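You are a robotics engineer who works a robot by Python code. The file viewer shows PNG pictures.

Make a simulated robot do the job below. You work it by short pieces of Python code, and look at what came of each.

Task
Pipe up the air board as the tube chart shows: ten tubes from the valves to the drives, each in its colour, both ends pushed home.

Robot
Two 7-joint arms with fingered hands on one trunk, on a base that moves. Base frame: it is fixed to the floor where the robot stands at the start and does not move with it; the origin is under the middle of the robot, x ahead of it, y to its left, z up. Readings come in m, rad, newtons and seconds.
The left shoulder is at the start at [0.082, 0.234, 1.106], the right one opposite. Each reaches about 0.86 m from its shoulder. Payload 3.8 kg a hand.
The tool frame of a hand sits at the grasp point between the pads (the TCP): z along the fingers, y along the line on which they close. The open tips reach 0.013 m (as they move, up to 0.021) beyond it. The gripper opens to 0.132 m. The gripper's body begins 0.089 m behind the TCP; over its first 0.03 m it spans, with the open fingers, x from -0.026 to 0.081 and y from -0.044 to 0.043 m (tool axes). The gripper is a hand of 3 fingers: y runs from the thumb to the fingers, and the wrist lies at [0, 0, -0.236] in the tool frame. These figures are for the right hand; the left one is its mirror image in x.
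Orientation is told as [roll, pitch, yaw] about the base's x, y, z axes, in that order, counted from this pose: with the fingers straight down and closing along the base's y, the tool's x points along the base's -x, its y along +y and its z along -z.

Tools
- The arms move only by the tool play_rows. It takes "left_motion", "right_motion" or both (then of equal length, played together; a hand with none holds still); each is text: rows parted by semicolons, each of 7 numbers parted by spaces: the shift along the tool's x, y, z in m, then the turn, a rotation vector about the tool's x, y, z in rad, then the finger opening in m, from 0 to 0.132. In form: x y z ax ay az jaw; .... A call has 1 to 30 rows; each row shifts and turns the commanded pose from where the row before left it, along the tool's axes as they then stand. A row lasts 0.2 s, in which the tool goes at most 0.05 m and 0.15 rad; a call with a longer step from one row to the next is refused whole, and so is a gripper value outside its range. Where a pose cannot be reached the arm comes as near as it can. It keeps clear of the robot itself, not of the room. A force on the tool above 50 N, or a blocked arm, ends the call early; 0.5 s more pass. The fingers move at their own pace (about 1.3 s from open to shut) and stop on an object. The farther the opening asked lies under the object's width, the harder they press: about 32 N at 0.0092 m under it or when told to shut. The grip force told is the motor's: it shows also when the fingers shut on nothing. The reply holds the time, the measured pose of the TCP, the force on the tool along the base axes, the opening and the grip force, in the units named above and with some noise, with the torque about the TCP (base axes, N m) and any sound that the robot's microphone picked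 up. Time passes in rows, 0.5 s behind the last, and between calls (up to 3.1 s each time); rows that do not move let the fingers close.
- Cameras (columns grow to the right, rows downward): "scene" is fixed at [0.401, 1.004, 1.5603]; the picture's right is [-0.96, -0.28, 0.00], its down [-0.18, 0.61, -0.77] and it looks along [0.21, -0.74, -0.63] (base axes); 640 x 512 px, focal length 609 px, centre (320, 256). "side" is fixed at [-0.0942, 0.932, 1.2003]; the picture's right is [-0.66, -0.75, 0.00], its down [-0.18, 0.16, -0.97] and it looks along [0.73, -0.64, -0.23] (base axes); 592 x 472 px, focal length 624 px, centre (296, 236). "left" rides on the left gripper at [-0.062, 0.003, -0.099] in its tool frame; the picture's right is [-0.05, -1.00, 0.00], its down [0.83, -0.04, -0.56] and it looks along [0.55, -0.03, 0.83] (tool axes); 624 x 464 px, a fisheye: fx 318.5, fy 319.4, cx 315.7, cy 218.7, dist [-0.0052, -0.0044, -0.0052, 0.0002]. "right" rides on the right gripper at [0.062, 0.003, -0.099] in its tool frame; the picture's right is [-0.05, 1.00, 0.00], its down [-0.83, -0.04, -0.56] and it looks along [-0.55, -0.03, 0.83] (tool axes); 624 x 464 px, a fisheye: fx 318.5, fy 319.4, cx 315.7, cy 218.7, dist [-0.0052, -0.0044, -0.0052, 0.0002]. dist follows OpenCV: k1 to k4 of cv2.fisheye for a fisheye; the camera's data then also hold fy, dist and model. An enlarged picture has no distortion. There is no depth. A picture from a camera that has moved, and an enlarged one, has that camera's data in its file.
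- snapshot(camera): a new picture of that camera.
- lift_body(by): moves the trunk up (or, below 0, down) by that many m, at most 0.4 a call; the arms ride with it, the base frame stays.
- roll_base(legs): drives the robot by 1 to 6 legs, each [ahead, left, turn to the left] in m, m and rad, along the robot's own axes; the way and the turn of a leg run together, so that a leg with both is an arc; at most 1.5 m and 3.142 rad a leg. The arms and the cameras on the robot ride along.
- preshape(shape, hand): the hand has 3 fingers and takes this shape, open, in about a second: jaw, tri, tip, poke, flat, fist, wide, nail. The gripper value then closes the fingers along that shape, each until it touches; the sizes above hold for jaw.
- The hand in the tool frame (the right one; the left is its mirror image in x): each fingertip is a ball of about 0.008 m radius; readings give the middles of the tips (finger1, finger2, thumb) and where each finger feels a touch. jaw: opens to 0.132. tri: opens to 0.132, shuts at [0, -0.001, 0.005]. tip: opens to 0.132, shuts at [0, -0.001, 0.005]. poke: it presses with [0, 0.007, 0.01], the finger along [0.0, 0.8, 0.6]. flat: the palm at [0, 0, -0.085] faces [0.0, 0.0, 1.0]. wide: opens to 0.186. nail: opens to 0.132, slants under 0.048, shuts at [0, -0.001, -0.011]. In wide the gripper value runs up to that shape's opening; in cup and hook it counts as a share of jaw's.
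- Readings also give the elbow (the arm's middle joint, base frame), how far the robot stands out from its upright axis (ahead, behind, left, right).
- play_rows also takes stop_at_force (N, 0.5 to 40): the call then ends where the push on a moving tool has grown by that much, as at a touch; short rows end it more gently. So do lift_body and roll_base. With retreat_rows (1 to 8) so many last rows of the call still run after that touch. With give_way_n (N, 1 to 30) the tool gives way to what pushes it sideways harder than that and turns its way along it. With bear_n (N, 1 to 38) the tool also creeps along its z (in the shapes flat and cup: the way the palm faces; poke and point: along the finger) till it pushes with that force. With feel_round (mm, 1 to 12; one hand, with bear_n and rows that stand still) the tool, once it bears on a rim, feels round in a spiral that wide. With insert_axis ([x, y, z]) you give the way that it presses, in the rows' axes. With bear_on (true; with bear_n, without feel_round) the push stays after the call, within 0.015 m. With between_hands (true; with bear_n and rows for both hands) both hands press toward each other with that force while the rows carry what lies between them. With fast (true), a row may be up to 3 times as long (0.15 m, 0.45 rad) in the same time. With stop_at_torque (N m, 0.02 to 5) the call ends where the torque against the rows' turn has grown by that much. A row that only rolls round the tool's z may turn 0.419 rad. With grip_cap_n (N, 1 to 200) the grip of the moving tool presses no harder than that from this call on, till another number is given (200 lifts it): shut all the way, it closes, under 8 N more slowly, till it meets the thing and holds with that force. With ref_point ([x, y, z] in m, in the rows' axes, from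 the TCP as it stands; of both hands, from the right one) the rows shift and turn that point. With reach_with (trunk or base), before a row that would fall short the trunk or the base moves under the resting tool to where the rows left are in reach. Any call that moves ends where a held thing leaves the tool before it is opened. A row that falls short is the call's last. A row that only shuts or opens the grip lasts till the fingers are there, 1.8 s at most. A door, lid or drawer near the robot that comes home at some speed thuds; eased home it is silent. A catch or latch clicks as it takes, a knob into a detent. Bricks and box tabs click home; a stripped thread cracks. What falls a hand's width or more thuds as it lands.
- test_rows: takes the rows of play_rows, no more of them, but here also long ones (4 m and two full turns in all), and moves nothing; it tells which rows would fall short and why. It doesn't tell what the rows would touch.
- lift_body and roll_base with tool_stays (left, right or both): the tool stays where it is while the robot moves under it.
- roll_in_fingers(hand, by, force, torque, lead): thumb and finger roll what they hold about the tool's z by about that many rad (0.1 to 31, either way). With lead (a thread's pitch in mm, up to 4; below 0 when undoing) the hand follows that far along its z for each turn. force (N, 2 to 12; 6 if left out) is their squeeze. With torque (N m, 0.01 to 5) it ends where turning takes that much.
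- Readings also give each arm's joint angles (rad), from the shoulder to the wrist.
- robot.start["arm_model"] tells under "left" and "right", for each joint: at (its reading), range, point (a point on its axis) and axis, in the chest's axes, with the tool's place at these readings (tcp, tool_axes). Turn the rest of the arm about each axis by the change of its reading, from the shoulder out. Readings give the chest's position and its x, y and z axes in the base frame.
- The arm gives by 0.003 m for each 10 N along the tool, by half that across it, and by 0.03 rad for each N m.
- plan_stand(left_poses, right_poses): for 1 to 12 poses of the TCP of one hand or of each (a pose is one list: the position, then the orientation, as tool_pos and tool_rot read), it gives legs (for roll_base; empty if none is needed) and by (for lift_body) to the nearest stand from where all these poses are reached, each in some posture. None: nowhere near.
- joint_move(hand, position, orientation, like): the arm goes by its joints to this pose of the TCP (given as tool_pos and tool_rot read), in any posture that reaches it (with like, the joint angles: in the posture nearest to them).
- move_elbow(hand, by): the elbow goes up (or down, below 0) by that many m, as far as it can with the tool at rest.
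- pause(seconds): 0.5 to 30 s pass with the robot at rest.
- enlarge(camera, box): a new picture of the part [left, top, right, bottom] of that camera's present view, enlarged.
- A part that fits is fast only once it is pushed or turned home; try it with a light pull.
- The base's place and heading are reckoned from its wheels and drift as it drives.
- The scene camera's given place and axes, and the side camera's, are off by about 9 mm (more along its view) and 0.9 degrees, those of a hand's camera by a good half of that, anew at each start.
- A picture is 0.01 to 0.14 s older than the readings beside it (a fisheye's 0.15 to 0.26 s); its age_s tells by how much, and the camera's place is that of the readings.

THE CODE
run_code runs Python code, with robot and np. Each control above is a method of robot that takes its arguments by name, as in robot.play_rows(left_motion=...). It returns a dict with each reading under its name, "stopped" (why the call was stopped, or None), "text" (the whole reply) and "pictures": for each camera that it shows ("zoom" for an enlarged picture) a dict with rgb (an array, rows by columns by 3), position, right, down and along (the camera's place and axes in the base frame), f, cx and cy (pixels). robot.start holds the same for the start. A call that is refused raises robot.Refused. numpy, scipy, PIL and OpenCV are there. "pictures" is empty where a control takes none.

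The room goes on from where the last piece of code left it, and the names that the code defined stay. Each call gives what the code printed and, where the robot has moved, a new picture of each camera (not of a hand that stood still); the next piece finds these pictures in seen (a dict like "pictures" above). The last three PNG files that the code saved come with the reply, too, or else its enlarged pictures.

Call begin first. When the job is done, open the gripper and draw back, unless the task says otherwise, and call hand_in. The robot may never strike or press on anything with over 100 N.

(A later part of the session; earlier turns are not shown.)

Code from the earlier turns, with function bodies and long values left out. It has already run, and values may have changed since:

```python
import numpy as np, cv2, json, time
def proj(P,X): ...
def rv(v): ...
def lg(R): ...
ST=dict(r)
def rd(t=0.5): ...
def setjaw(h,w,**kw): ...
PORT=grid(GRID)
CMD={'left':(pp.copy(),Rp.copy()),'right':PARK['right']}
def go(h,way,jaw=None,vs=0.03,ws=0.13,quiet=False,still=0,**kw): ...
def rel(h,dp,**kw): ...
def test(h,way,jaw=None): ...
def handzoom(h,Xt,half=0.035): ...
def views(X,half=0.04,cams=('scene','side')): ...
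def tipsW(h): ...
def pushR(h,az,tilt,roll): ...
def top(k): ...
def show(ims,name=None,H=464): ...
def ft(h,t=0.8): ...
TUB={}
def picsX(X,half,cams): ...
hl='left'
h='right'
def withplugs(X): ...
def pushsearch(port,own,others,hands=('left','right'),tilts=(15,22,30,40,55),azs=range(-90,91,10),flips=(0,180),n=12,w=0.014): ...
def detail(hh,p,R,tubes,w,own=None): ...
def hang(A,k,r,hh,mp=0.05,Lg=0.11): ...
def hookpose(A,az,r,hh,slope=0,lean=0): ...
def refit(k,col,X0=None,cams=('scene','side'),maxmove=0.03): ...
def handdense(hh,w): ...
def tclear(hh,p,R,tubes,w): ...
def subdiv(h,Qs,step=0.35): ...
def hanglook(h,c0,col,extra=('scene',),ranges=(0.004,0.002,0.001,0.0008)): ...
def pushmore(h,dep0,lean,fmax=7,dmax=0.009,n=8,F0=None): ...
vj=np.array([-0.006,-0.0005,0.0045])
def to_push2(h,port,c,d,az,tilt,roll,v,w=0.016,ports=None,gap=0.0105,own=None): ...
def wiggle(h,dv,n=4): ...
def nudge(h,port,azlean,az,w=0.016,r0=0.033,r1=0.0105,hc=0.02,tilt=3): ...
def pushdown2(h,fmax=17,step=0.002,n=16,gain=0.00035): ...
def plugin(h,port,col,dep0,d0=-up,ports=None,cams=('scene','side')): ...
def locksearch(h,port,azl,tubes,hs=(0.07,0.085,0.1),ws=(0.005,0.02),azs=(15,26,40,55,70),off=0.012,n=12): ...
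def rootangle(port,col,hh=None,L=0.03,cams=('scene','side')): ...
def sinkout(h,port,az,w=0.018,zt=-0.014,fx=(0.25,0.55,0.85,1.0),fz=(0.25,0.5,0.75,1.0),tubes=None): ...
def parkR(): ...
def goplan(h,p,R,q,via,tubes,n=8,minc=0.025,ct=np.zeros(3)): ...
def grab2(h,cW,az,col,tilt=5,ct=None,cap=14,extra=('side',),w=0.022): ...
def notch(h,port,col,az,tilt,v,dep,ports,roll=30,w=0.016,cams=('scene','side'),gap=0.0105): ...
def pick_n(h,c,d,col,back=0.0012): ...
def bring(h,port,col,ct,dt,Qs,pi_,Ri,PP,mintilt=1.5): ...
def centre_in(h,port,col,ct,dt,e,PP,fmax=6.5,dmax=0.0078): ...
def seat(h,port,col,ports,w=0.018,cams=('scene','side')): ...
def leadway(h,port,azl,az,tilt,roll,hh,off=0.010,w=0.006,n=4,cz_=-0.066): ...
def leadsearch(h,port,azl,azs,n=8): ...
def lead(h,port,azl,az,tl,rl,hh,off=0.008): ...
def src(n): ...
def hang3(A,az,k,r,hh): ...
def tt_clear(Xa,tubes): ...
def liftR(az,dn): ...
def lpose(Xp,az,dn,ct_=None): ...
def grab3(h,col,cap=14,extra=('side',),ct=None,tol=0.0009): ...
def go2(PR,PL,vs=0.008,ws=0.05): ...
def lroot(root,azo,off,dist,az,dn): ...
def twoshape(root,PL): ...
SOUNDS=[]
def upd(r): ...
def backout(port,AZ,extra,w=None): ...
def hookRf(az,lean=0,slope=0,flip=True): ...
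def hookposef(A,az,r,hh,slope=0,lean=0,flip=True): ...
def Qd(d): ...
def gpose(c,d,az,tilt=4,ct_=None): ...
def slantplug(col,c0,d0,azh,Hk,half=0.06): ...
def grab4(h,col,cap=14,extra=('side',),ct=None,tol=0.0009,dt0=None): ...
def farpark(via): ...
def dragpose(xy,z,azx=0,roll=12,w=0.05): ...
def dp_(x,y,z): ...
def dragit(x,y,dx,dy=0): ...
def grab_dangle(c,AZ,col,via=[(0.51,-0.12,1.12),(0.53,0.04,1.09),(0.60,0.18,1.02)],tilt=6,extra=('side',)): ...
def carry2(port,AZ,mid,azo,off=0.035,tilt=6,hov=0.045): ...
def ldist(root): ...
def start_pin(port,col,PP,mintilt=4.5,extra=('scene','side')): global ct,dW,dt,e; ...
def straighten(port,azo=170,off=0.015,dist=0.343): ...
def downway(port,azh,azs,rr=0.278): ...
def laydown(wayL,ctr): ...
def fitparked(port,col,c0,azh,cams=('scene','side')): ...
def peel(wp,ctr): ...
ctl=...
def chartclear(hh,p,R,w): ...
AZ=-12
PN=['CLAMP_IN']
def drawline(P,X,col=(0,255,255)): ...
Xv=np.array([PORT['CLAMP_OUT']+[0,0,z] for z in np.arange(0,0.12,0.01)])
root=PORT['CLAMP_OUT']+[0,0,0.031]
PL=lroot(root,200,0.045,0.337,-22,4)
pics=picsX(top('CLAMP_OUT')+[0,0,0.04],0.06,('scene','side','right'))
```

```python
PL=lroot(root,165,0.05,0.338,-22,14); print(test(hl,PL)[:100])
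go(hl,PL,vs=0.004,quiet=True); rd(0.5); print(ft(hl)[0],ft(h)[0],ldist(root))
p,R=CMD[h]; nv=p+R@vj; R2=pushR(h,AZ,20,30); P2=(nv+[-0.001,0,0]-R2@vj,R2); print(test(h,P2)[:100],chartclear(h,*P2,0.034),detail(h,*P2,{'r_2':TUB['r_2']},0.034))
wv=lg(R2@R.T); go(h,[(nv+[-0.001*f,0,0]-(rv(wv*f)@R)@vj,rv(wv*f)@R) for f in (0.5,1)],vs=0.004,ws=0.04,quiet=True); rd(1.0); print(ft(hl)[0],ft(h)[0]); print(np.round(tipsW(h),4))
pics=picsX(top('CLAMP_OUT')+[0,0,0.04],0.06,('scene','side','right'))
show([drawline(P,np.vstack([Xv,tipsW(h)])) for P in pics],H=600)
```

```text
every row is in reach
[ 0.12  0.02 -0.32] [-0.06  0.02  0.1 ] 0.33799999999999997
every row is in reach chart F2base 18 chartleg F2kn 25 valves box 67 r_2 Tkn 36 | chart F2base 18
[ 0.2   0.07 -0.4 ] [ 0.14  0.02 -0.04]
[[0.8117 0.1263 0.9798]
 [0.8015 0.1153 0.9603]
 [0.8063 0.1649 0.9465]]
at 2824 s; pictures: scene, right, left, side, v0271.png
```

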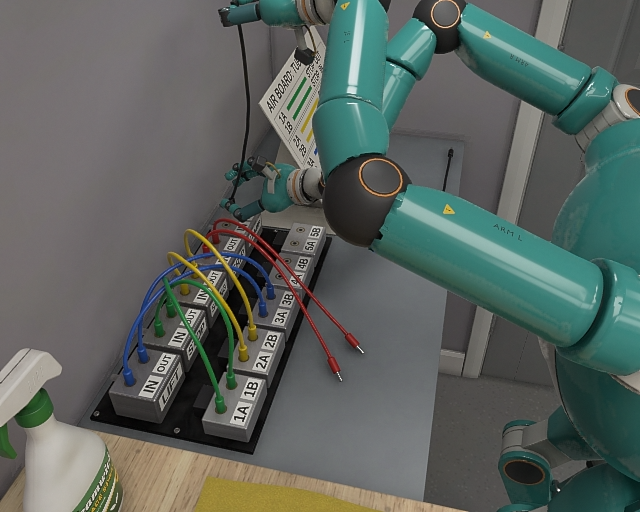

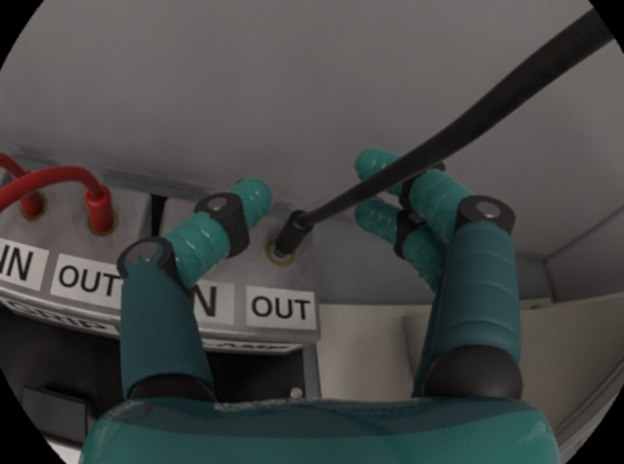

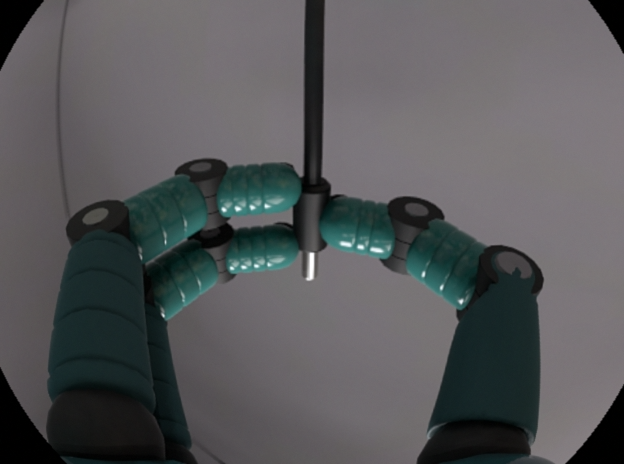

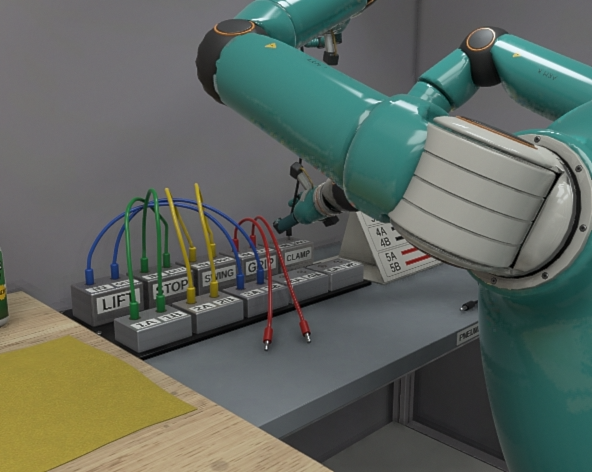

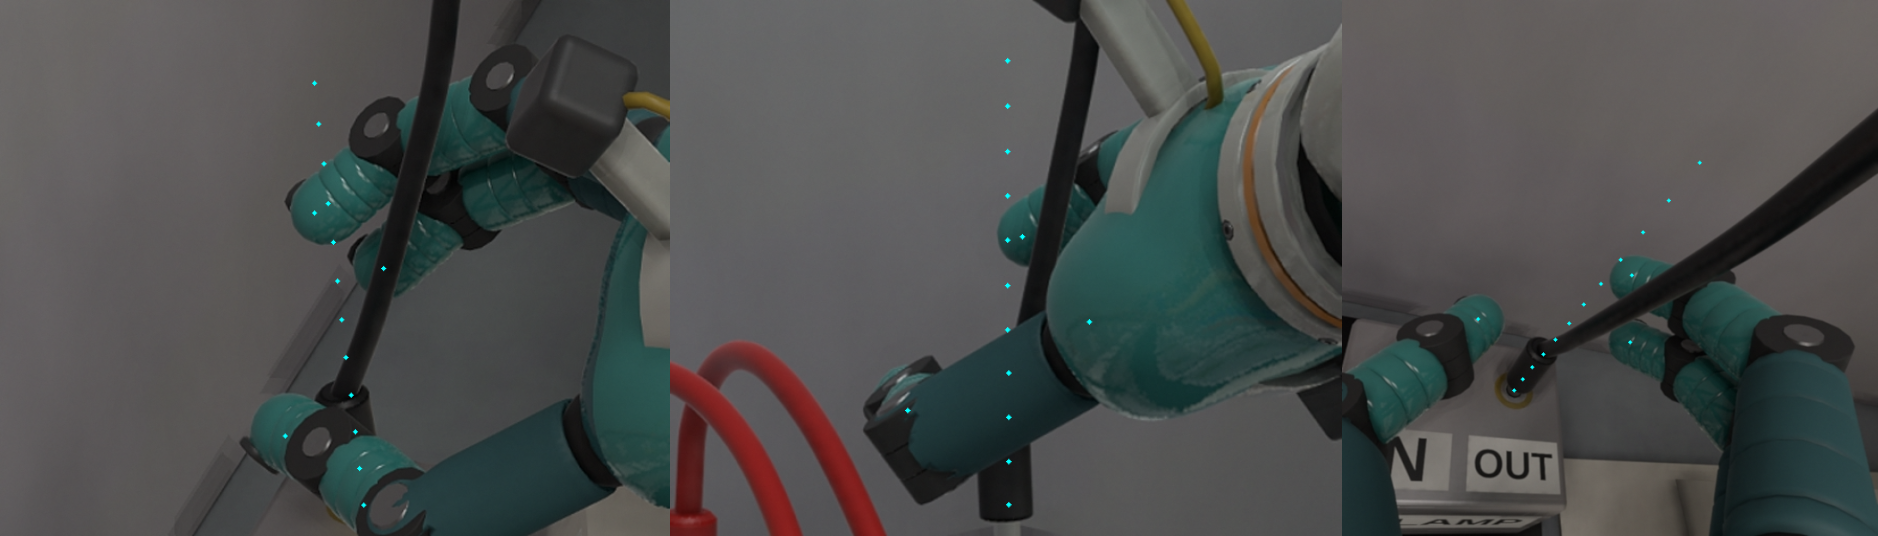

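```python
PL=lroot(root,140,0.02,0.3395,-22,10); print(test(hl,PL)[:100])
go(hl,PL,vs=0.004,quiet=True); rd(0.5); print(ft(hl)[0],ft(h)[0],ldist(root))
p,R=CMD[h]; nv=p+R@vj; R2=pushR(h,AZ,11,30)
wv=lg(R2@R.T); go(h,[(nv+[-0.001*f,0,0]-(rv(wv*f)@R)@vj,rv(wv*f)@R) for f in (0.5,1)],vs=0.004,ws=0.04,quiet=True); rd(1.0); print(ft(hl)[0],ft(h)[0]); print(np.round(tipsW(h),4))
pics=picsX(top('CLAMP_OUT')+[0,0,0.04],0.06,('scene','side','right'))
show([drawline(P,np.vstack([Xv,tipsW(h)])) for P in pics],H=600)
```

```text
every row is in reach
[ 0.12 -0.08 -0.09] [-0.09  0.18  0.14] 0.3395000000000001
[-0.03 -0.06 -0.37] [-0.27 -0.12 -0.02]
[[0.8045 0.1284 0.9816]
 [0.7973 0.1168 0.9611]
 [0.8043 0.1659 0.9466]]
at 2832 s; pictures: scene, right, left, side, v0272.png
```

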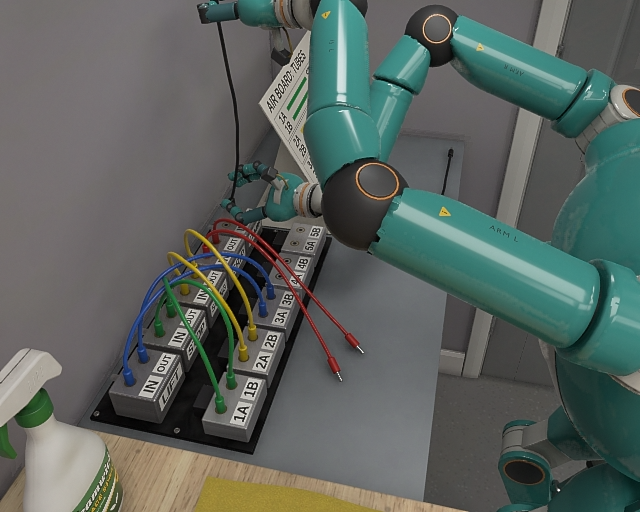

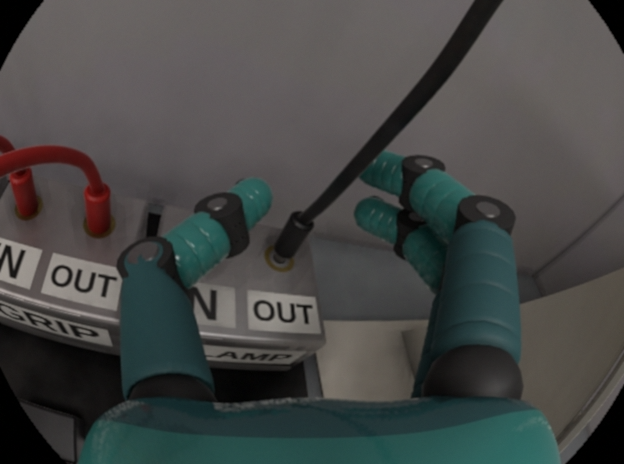

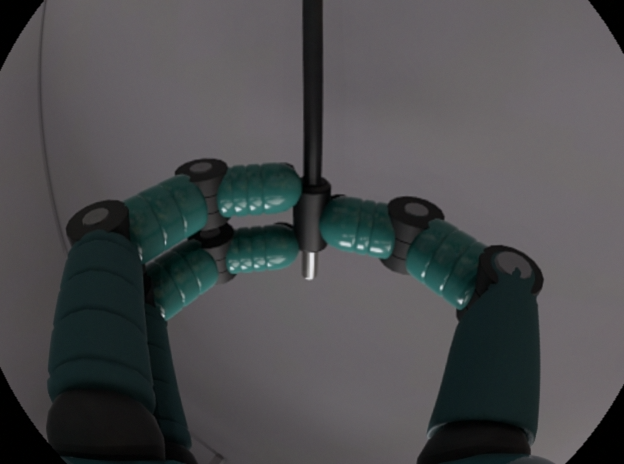

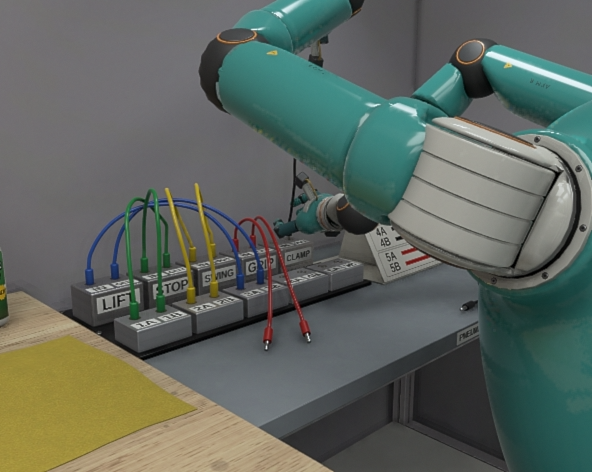

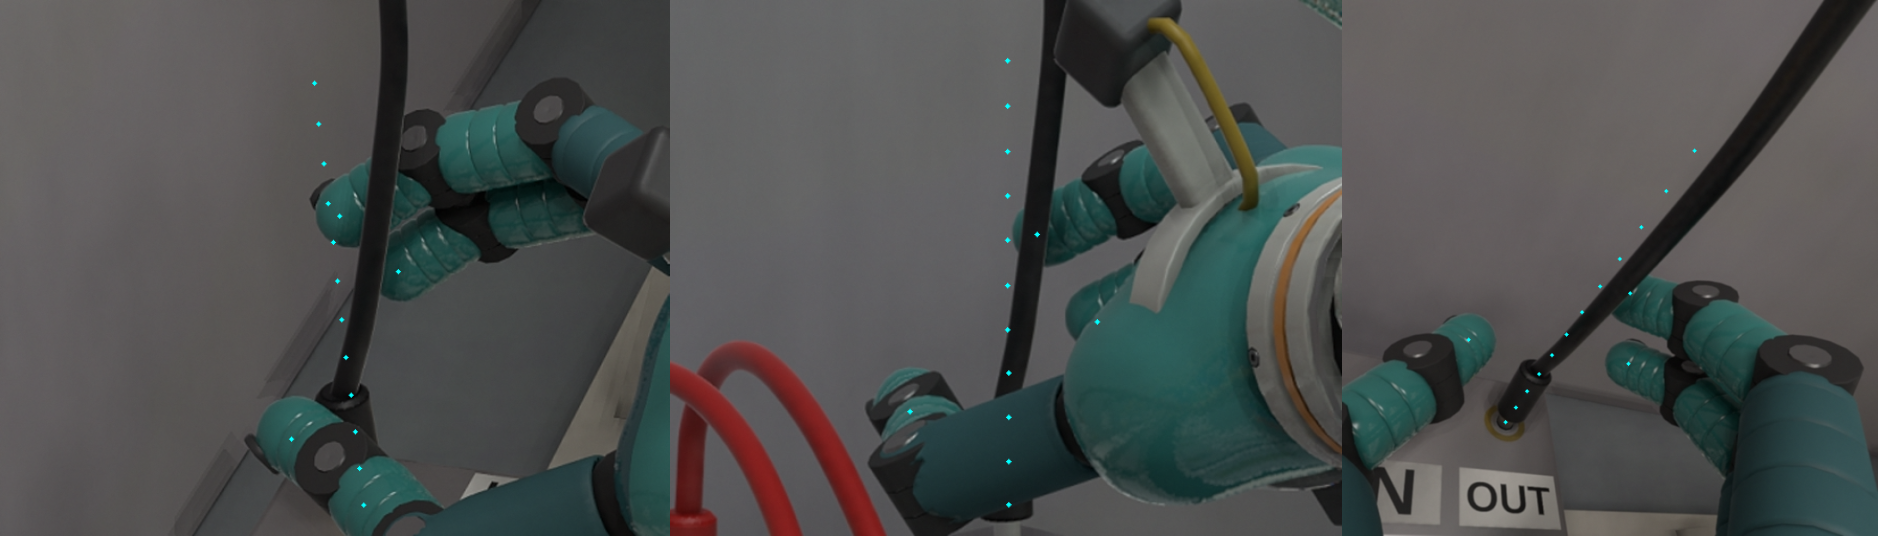

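```python
setjaw(h,0.018,grip_cap_n=200); rd(0.5)
c,d,ptop,pt,Rt,ims=plugin(h,'CLAMP_OUT','black',0.007,ports=PN); e_=pt+Rt@vj-ptop-[-0.001,0,0.0105]; print('err',np.round(e_*1e3,1))
if np.linalg.norm(e_)<0.004: rel(h,-e_*0.85,vs=0.002,quiet=True)
setjaw(h,0.0,grip_cap_n=14); rd(); print(ST[h+'_grip_width'],ft(h)[0],ft(hl)[0])
show([handzoom(h,vj,0.03)['rgb']]+[P['rgb'] for P in views(top('CLAMP_OUT')+[0,0,0.01],0.03)])
```

```text
no rings
CLAMP_OUT depth 7.4 lean [1.8 1.5] inl 63
err [-1.   1.6  1. ]
0.0 [-0.28 -0.01  2.41] [ 0.09 -0.16 -2.03]
at 2838 s; pictures: scene, right, side, v0273.png
```

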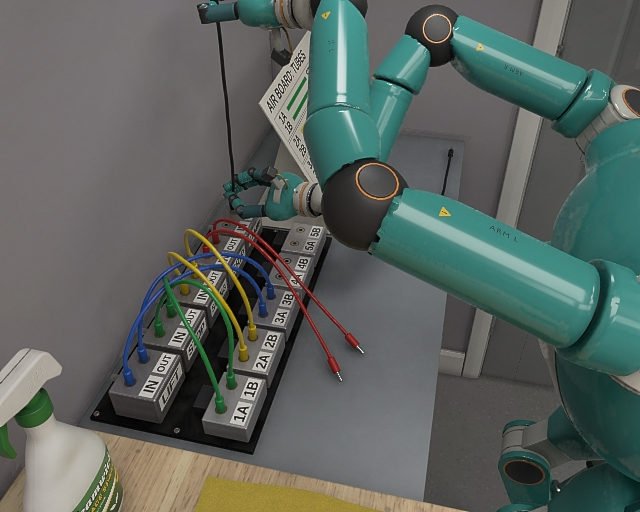

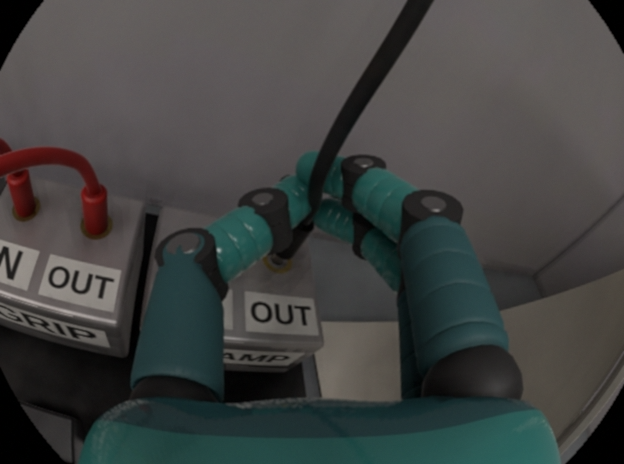

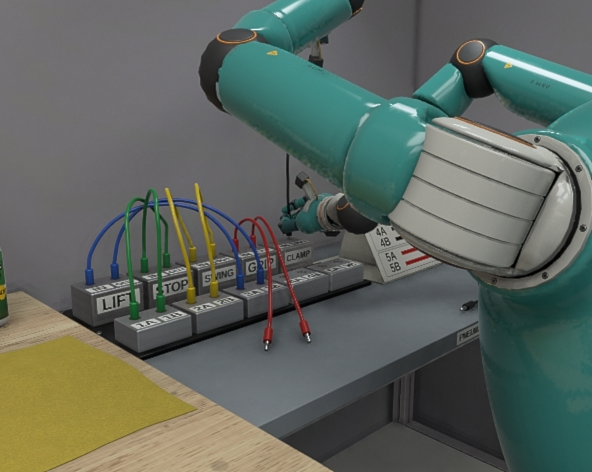

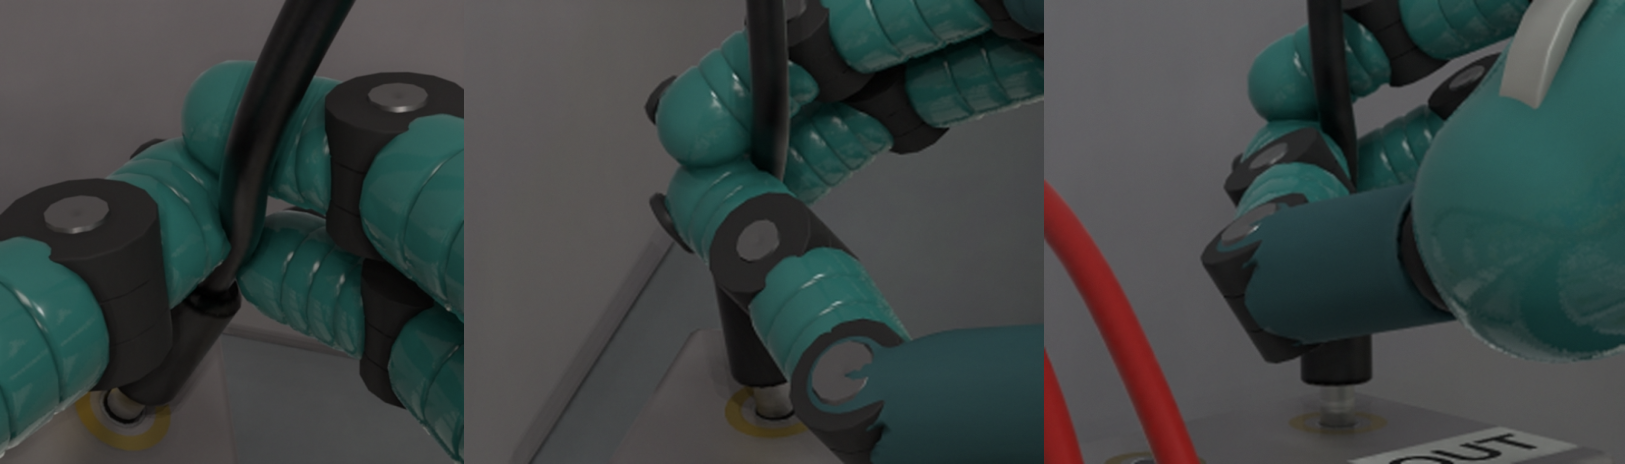

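```python
rel(hl,[0,0,-0.016],vs=0.004,quiet=True)
sn=seat(h,'CLAMP_OUT','black',PN); print(sn,ST['left_grip_width'])
```

```text
2.0mm F[-0.2, 0.2, 1.7] w0.0 
2.9mm F[-0.3, -0.2, 3.6] w0.0 
3.2mm F[-0.1, 0.1, 3.7] w0.0 
4.6mm F[-0.6, 0.5, 5.4] w0.0 
7.9mm F[-2.7, 0.5, 6.0] w0.0 
7.2mm F[-2.2, 0.2, 7.6] w0.0 
8.8mm F[-2.3, 0.1, 8.4] w0.0 
10.0mm F[-2.9, 0.3, 9.4] w0.0 
11.1mm F[-3.3, 0.7, 9.9] w0.0 
11.4mm F[-2.5, 0.7, 11.1] w0.0 
12.6mm F[-2.0, 1.5, 15.2] w0.0 
14.6mm F[-1.7, 1.7, 16.5] w0.0 
14.2mm F[-2.0, 0.8, 17.3] w0.0  
lat [-5.4  1.5  0. ]
no rings
CLAMP_OUT depth 11.5 lean [ 2.2 -0.9] inl 36
False 0.0067
at 2852 s; pictures: scene, right, left, side, v0274.png
```

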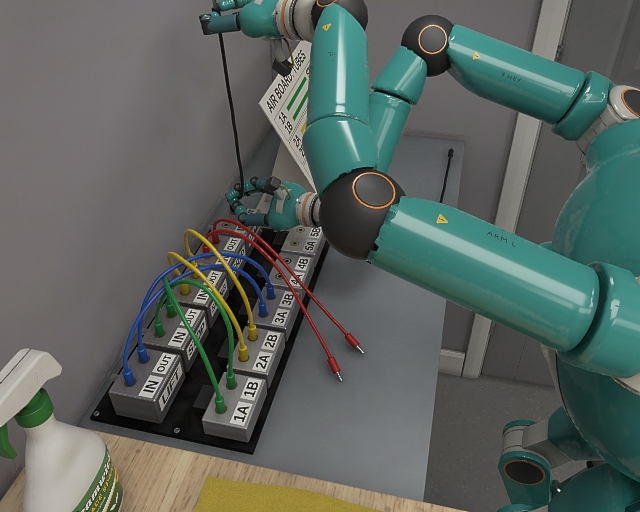

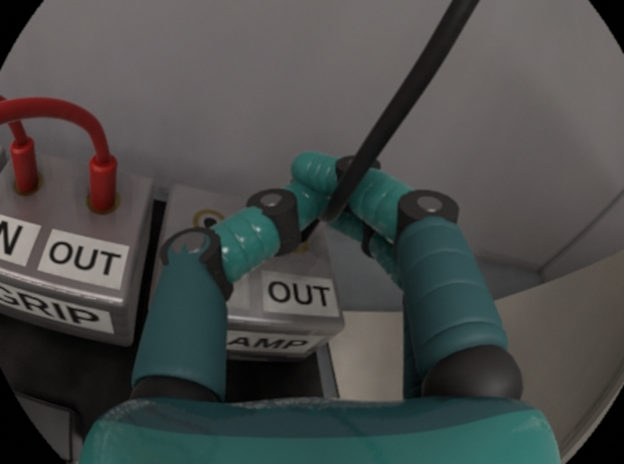

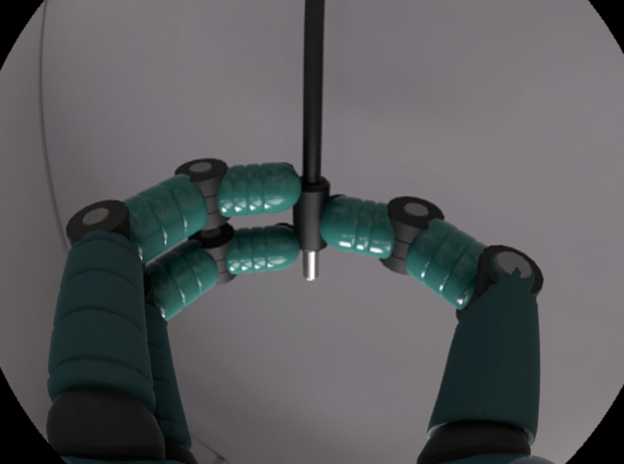

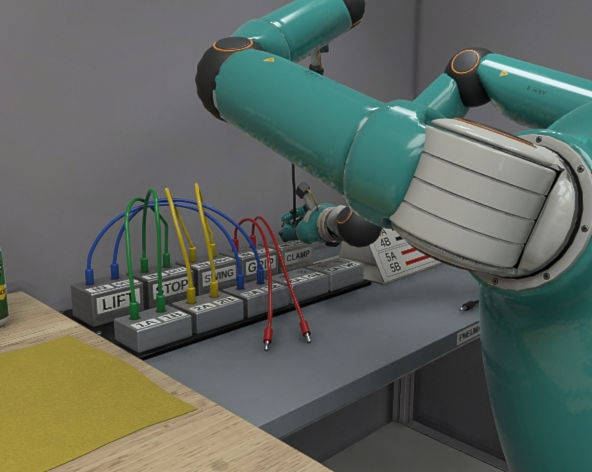

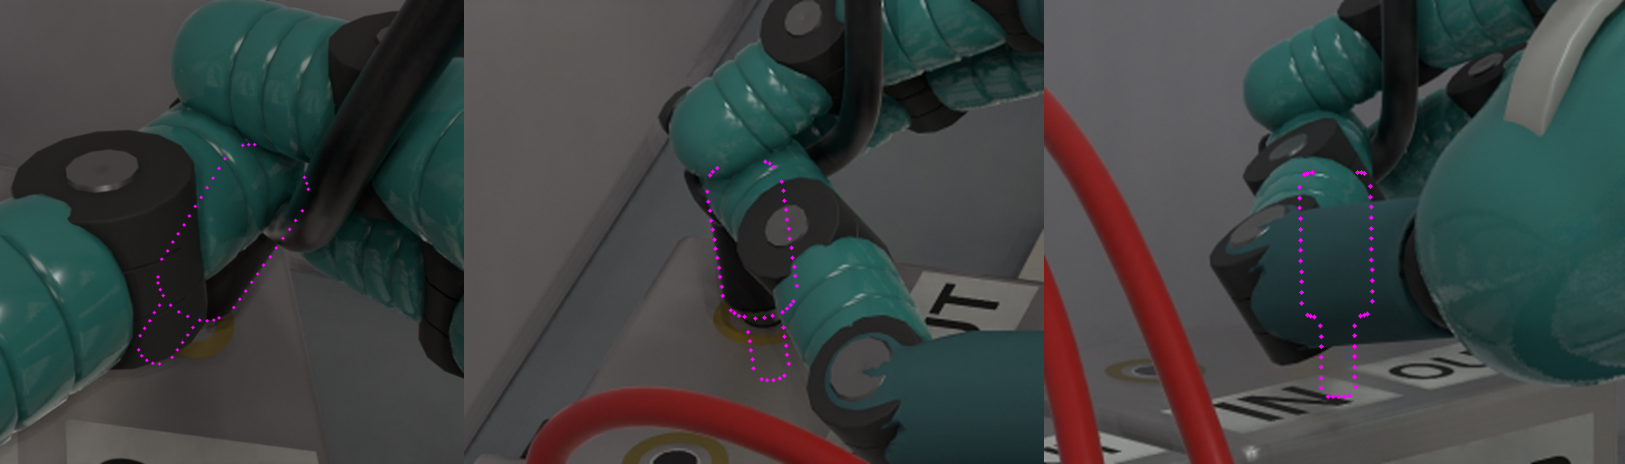

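```python
print(SOUNDS[-4:]); F,T=ft(h); print(F,ft(hl)[0])
rel(h,[0,0,F[2]/1700+0.002],quiet=True,vs=0.004); setjaw(h,0.03,grip_cap_n=200); rel(h,[0.002,-0.001,0.006],quiet=True); rd(1.0); print(ft(h)[0],ft(hl)[0])
c,d,ptop,pt,Rt,ims=plugin(h,'CLAMP_OUT','black',0.0135,ports=PN)
show(ims); show([P['rgb'] for P in picsX(top('CLAMP_OUT')+[0,0,0.02],0.05,('scene','side','right'))])
```

```text
[(None, ['heard: snap']), (None, ['heard: snap']), (None, ['heard: snap'])]
[-2.05  1.15 18.36] [-0.14 -0.5  -3.1 ]
right at [0.7947 0.1469 0.9485] cmd-meas [-0.8 -2.  -3.4] 0.2deg F [-1.8, 0.1, 3.9] w 0.0 g 7.7 q [ 2.34  0.61 -2.33  1.76  0.44 -1.35 -2.75]
[-0.18 -0.2   0.28] [-0.22 -0.03  0.1 ]
no rings
CLAMP_OUT depth 11.5 lean [ 1.9 -1.2] inl 55
at 2860 s; pictures: scene, right, side, v0275.png, v0276.png
```

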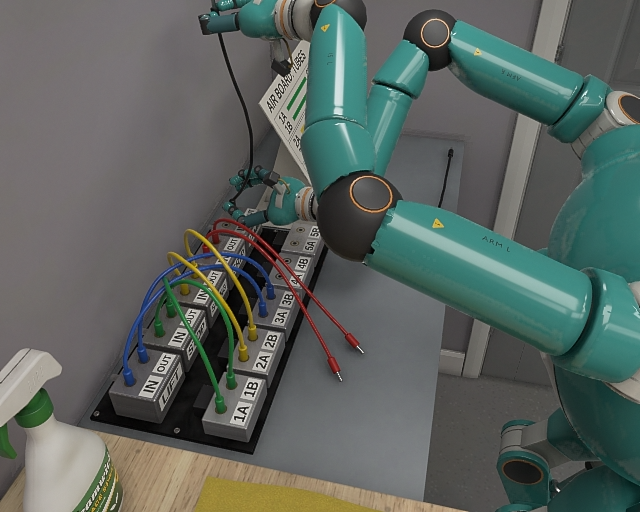

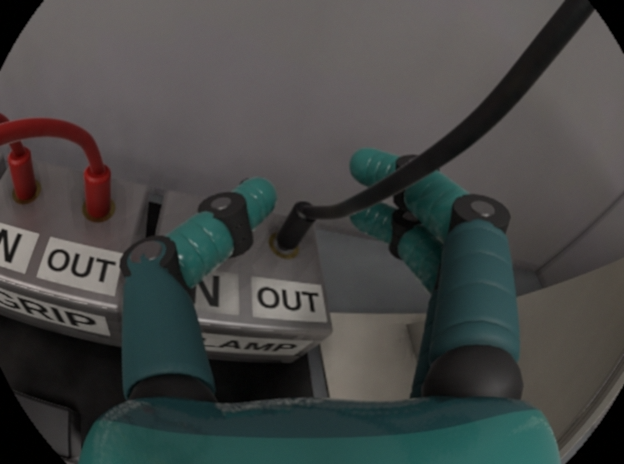

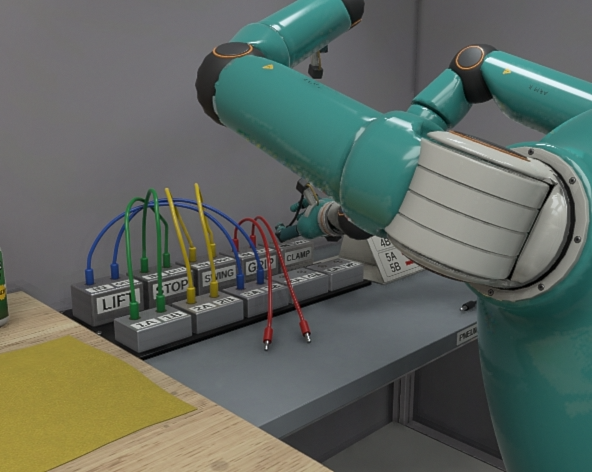

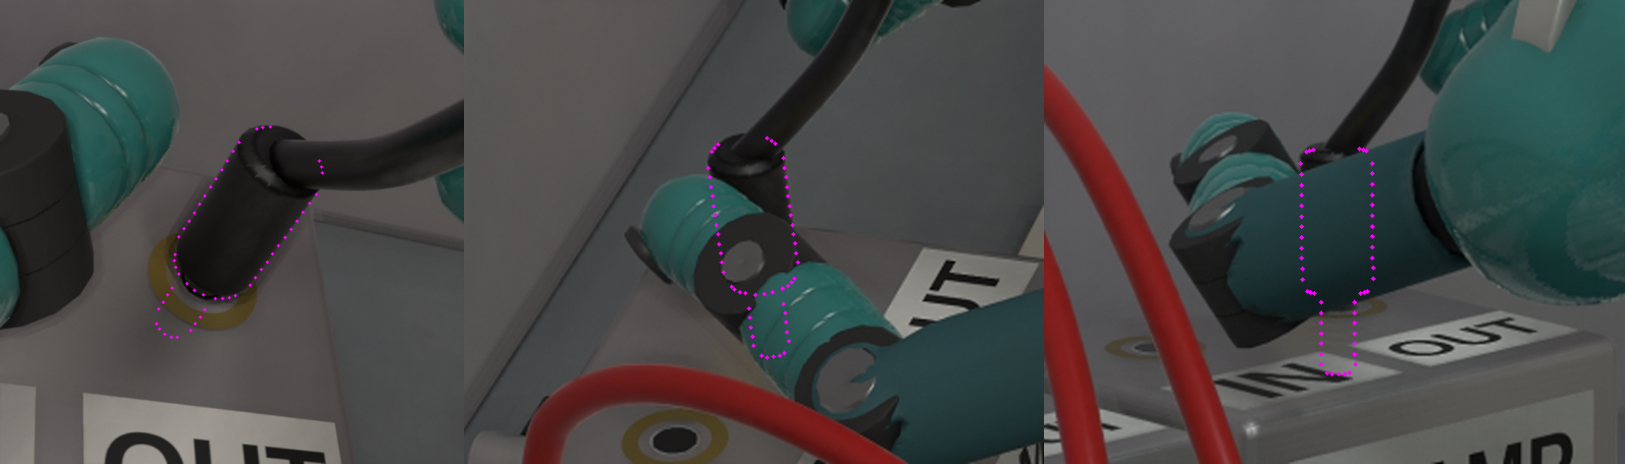

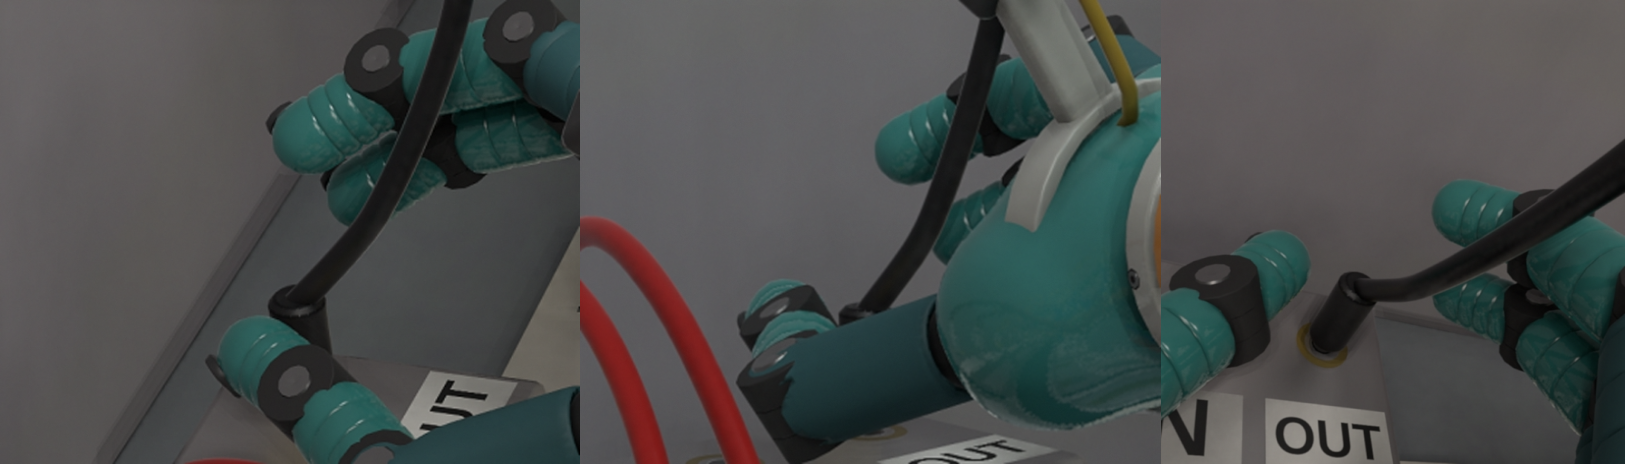

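```python
setjaw(h,0.044,grip_cap_n=200); print(chartclear(h,*CMD[h],0.044),detail(h,*CMD[h],{'r_2':TUB['r_2']},0.044))
root=PORT['CLAMP_OUT']+[0,0,0.0268]
PL=lroot(root,35,0.035,0.333,-22,3); print(test(hl,PL)[:100],detail(hl,*PL,{},0.006))
go(hl,PL,vs=0.004,quiet=True)
for i in range(8):
    rel(hl,[0,0,0.0015],vs=0.002,quiet=True); F,T=ft(hl,0.6); print('%.4f'%ldist(root),F,ST['left_grip_width'])
    if F[2]<-1.3: break
rd(2.0)
pics=picsX(top('CLAMP_OUT')+[0,0,0.03],0.055,('scene','side','right'))
show([drawline(P,np.vstack([Xv,tipsW(h)])) for P in pics],H=600)
```

```text
chart F2base 18 chartleg F2kn 24 valves box 37 r_2 Tmid 38 | drives Tmid 8
every row is in reach wall Tmid 27
0.3345 [ 0.12 -0.06  0.41] 0.005
left at [0.8375 0.1581 1.2827] cmd-meas [ 0.5 -3.1  0.2] 0.4deg F [0.4, 0.7, 0.5] w 0.005 g 15.1 q [ 2.19  0.53 -1.02  1.2   0.49 -0.91 -0.53]
0.3360 [-0.04 -0.05 -0.05] 0.005
0.3375 [-0.28  0.08  0.1 ] 0.005
0.3390 [ 0.21 -0.45 -0.28] 0.005
0.3405 [ 0.09 -0.25  0.34] 0.005
0.3420 [ 0.13 -0.03 -0.09] 0.005
0.3434 [-0.12  0.02 -0.35] 0.005
0.3449 [-0.46 -0.1  -1.02] 0.0051
at 2874 s; pictures: scene, right, left, side, v0277.png
```

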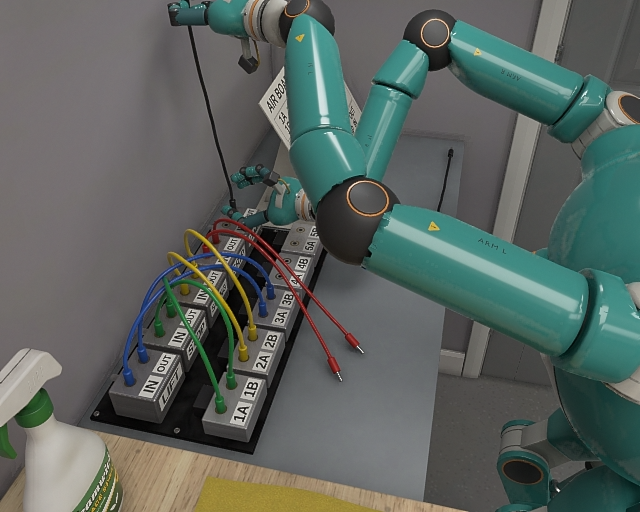

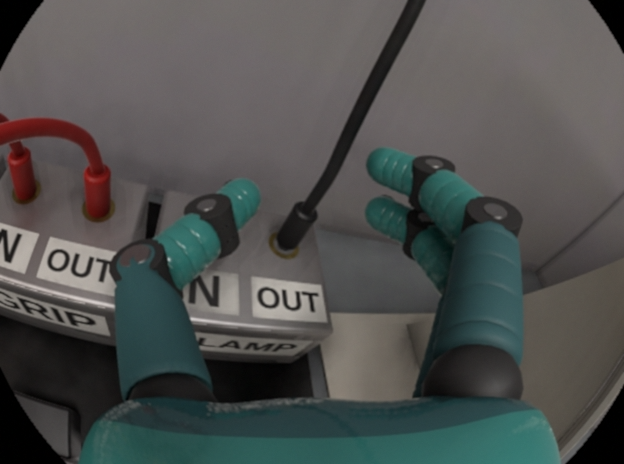

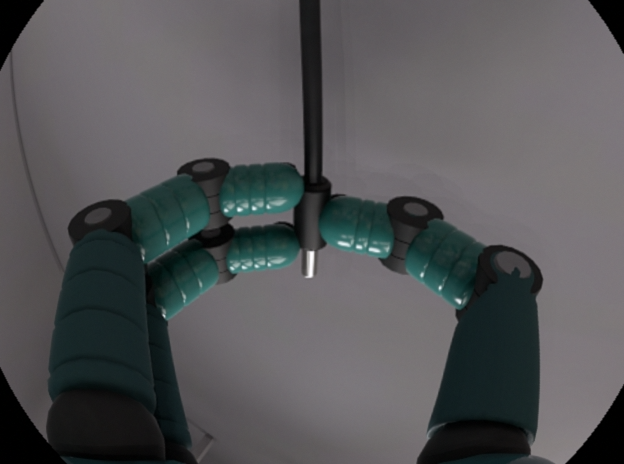

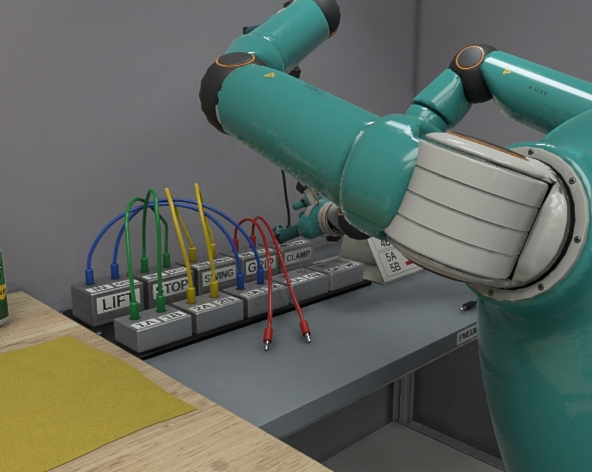

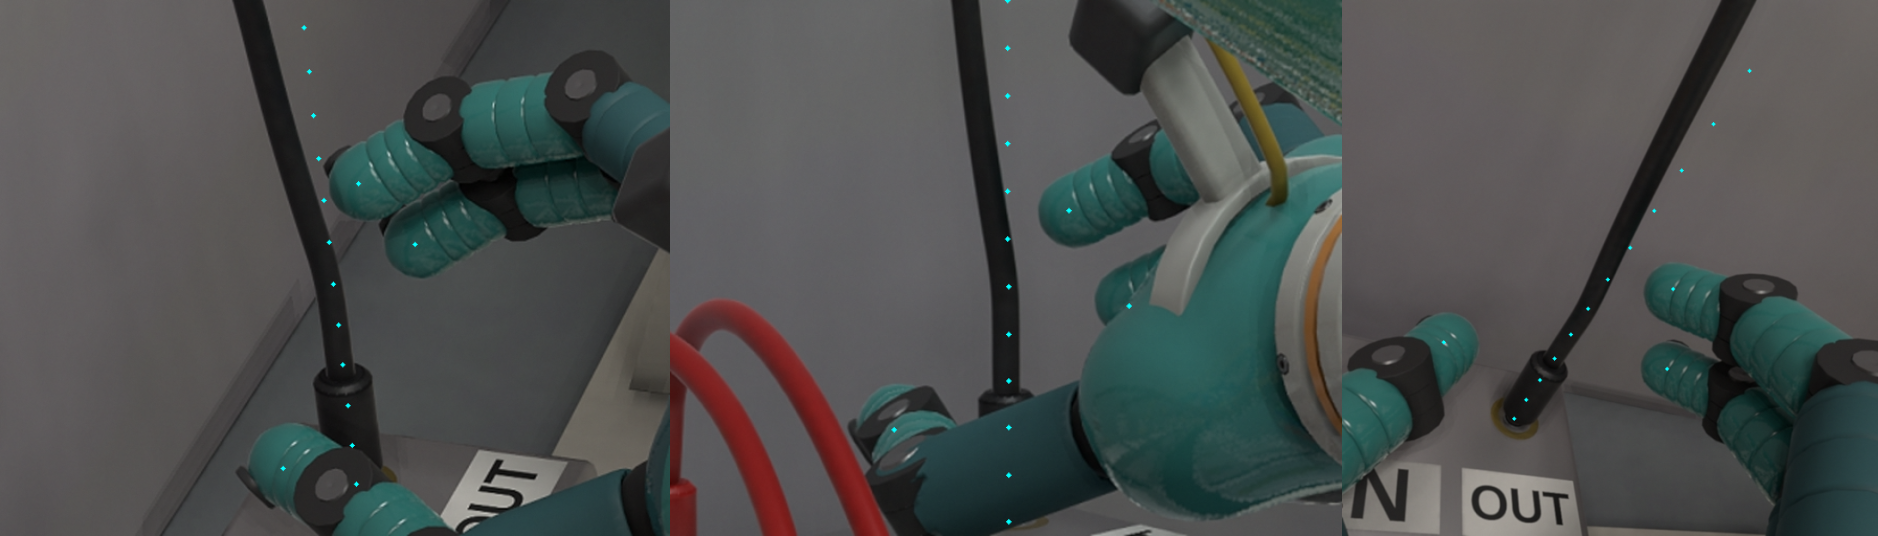

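```python
PL=lroot(root,45,0.028,0.3415,-22,3); go(hl,PL,vs=0.002,quiet=True)
p,R=CMD[h]; R2=pushR(h,AZ,10,30); tg=root+[0.0005,0,0.0105]; go(h,(tg-R2@vj,R2),vs=0.003,quiet=True); setjaw(h,0.02,grip_cap_n=200); rd(1.0); print(ft(h)[0],ft(hl)[0])
c,d,ptop,pt,Rt,ims=plugin(h,'CLAMP_OUT','black',0.0115,ports=PN); e_=pt+Rt@vj-ptop; print('notch-ptop',np.round(e_*1e3,1)); print(np.round(tipsW(h),4))
pics=picsX(top('CLAMP_OUT')+[0,0,0.02],0.04,('scene','side','right'))
show(ims); show([drawline(P,np.vstack([Xv,tipsW(h)])) for P in pics],H=600)
```

```text
[-0.17 -0.16 -0.04] [-0.33  0.41 -0.29]
no rings
CLAMP_OUT depth 10.6 lean [-0.3  1.4] inl 66
notch-ptop [ 1.8 -0.4  9.4]
[[0.8065 0.1321 0.9735]
 [0.8008 0.1219 0.9524]
 [0.8062 0.1591 0.9449]]
at 2880 s; pictures: scene, right, left, side, v0278.png, v0279.png
```

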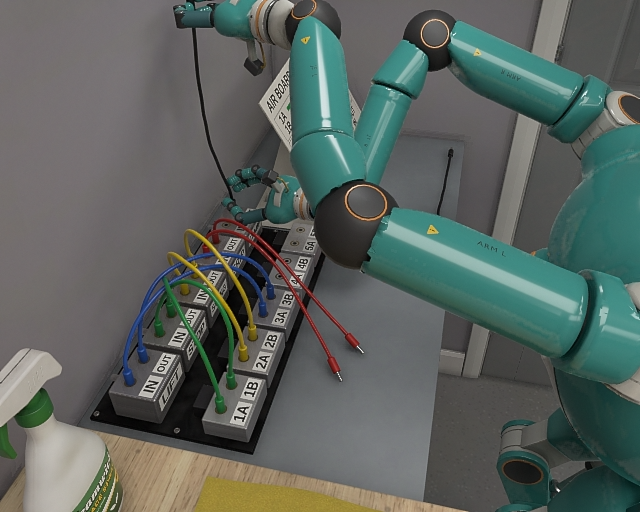

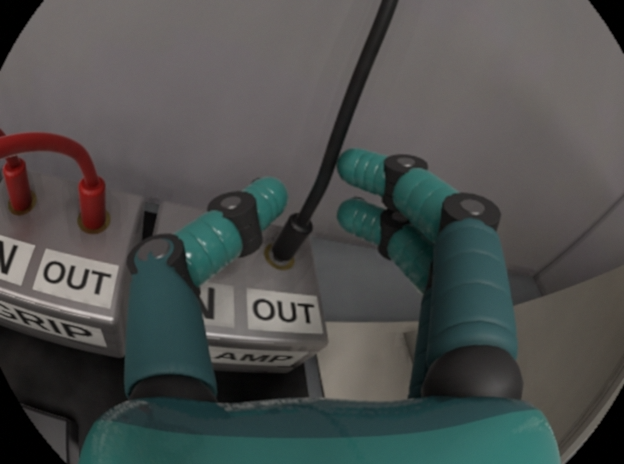

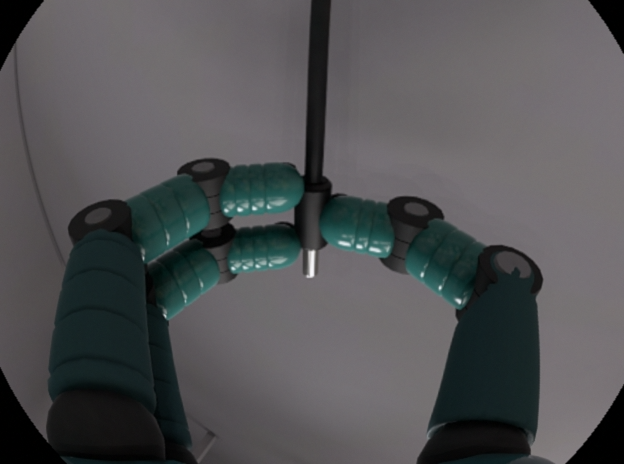

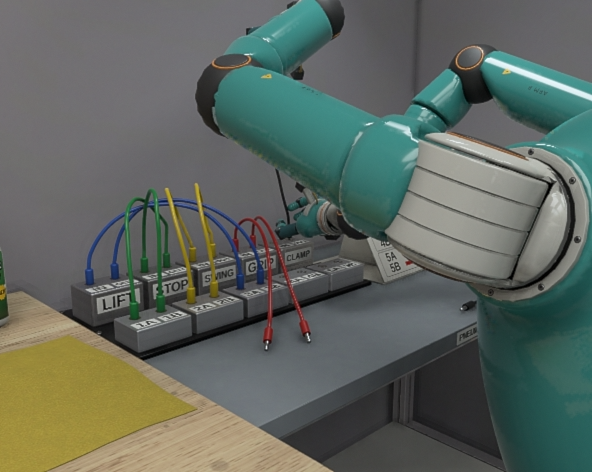

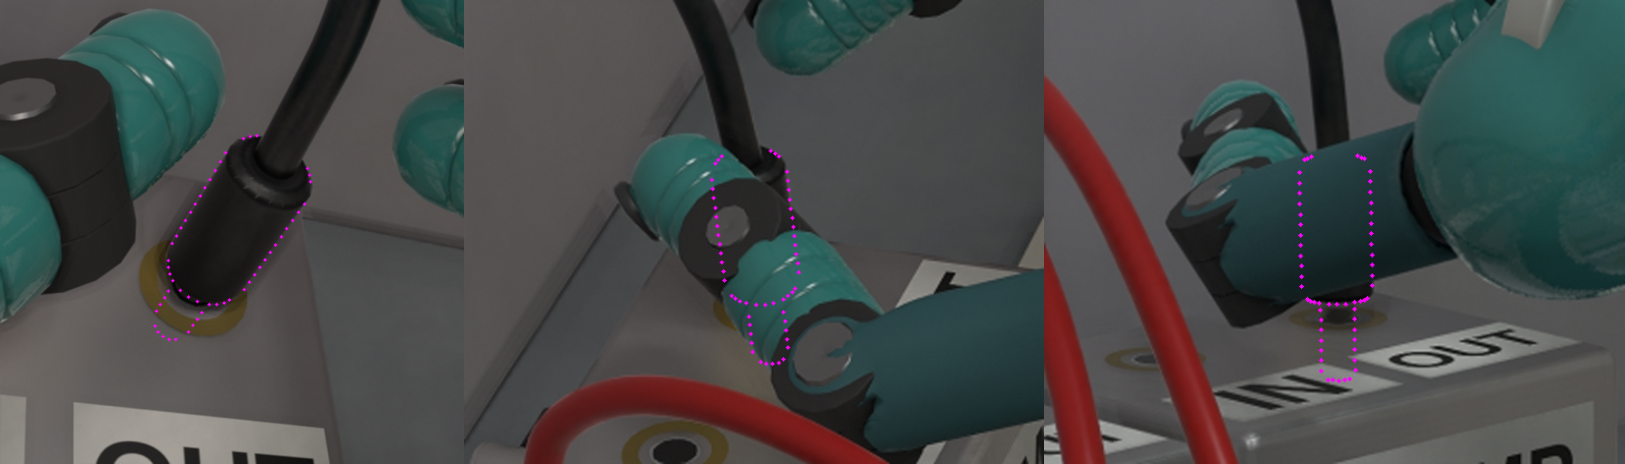

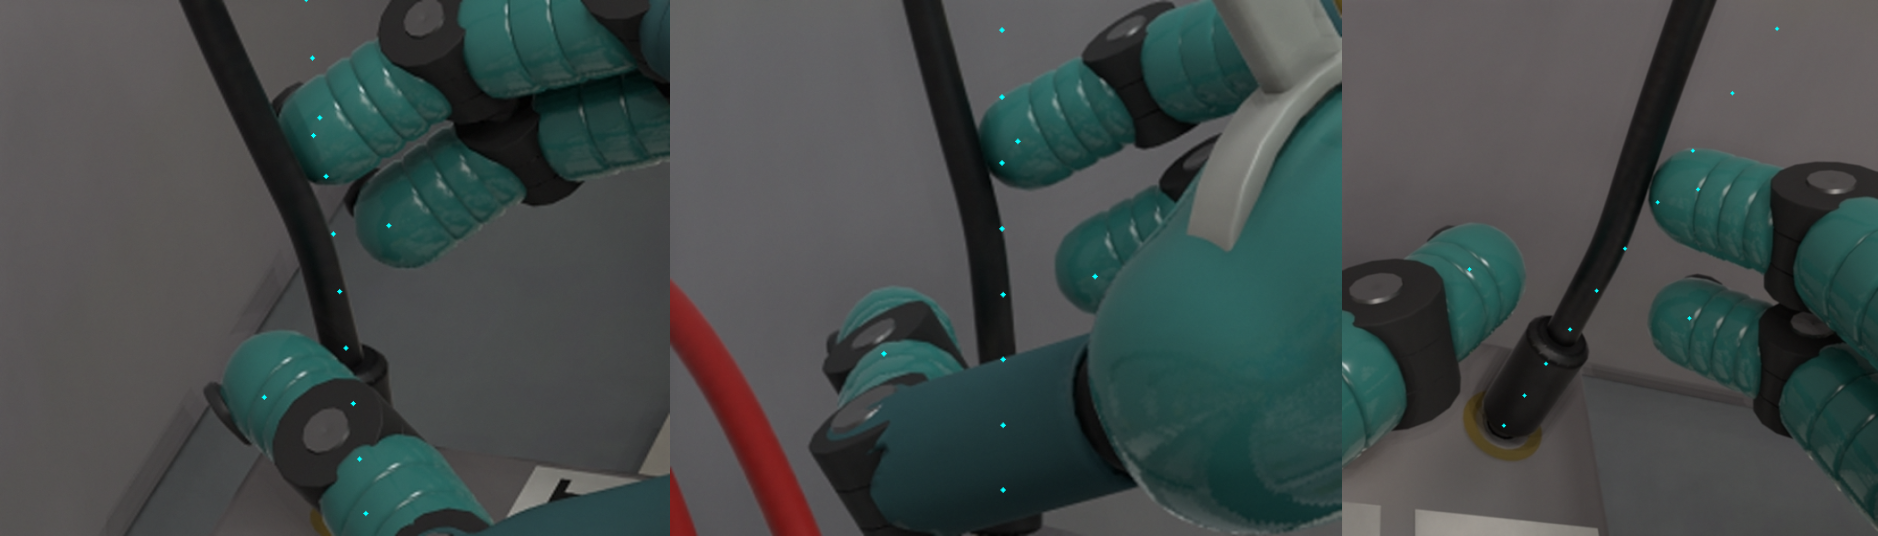

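```python
root=PORT['CLAMP_OUT']+[0,0,0.0275]
PL=lroot(root,95,0.025,0.3425,-22,6); go(hl,PL,vs=0.002,quiet=True); rel(h,[-0.0008,0,0],quiet=True); rd(1.0); print(ft(h)[0],ft(hl)[0],ST['left_grip_width'])
pics=picsX(top('CLAMP_OUT')+[0,0,0.02],0.04,('scene','side','right')); print(np.round(tipsW(h),4))
show([drawline(P,np.vstack([Xv,tipsW(h)])) for P in pics],H=600)
```

```text
[ 0.15 -0.13  0.39] [-0.02 -0.08  0.08] 0.0052
[[0.8049 0.1315 0.9741]
 [0.7992 0.1213 0.953 ]
 [0.8046 0.1585 0.9455]]
at 2886 s; pictures: scene, left, side, v0280.png
```

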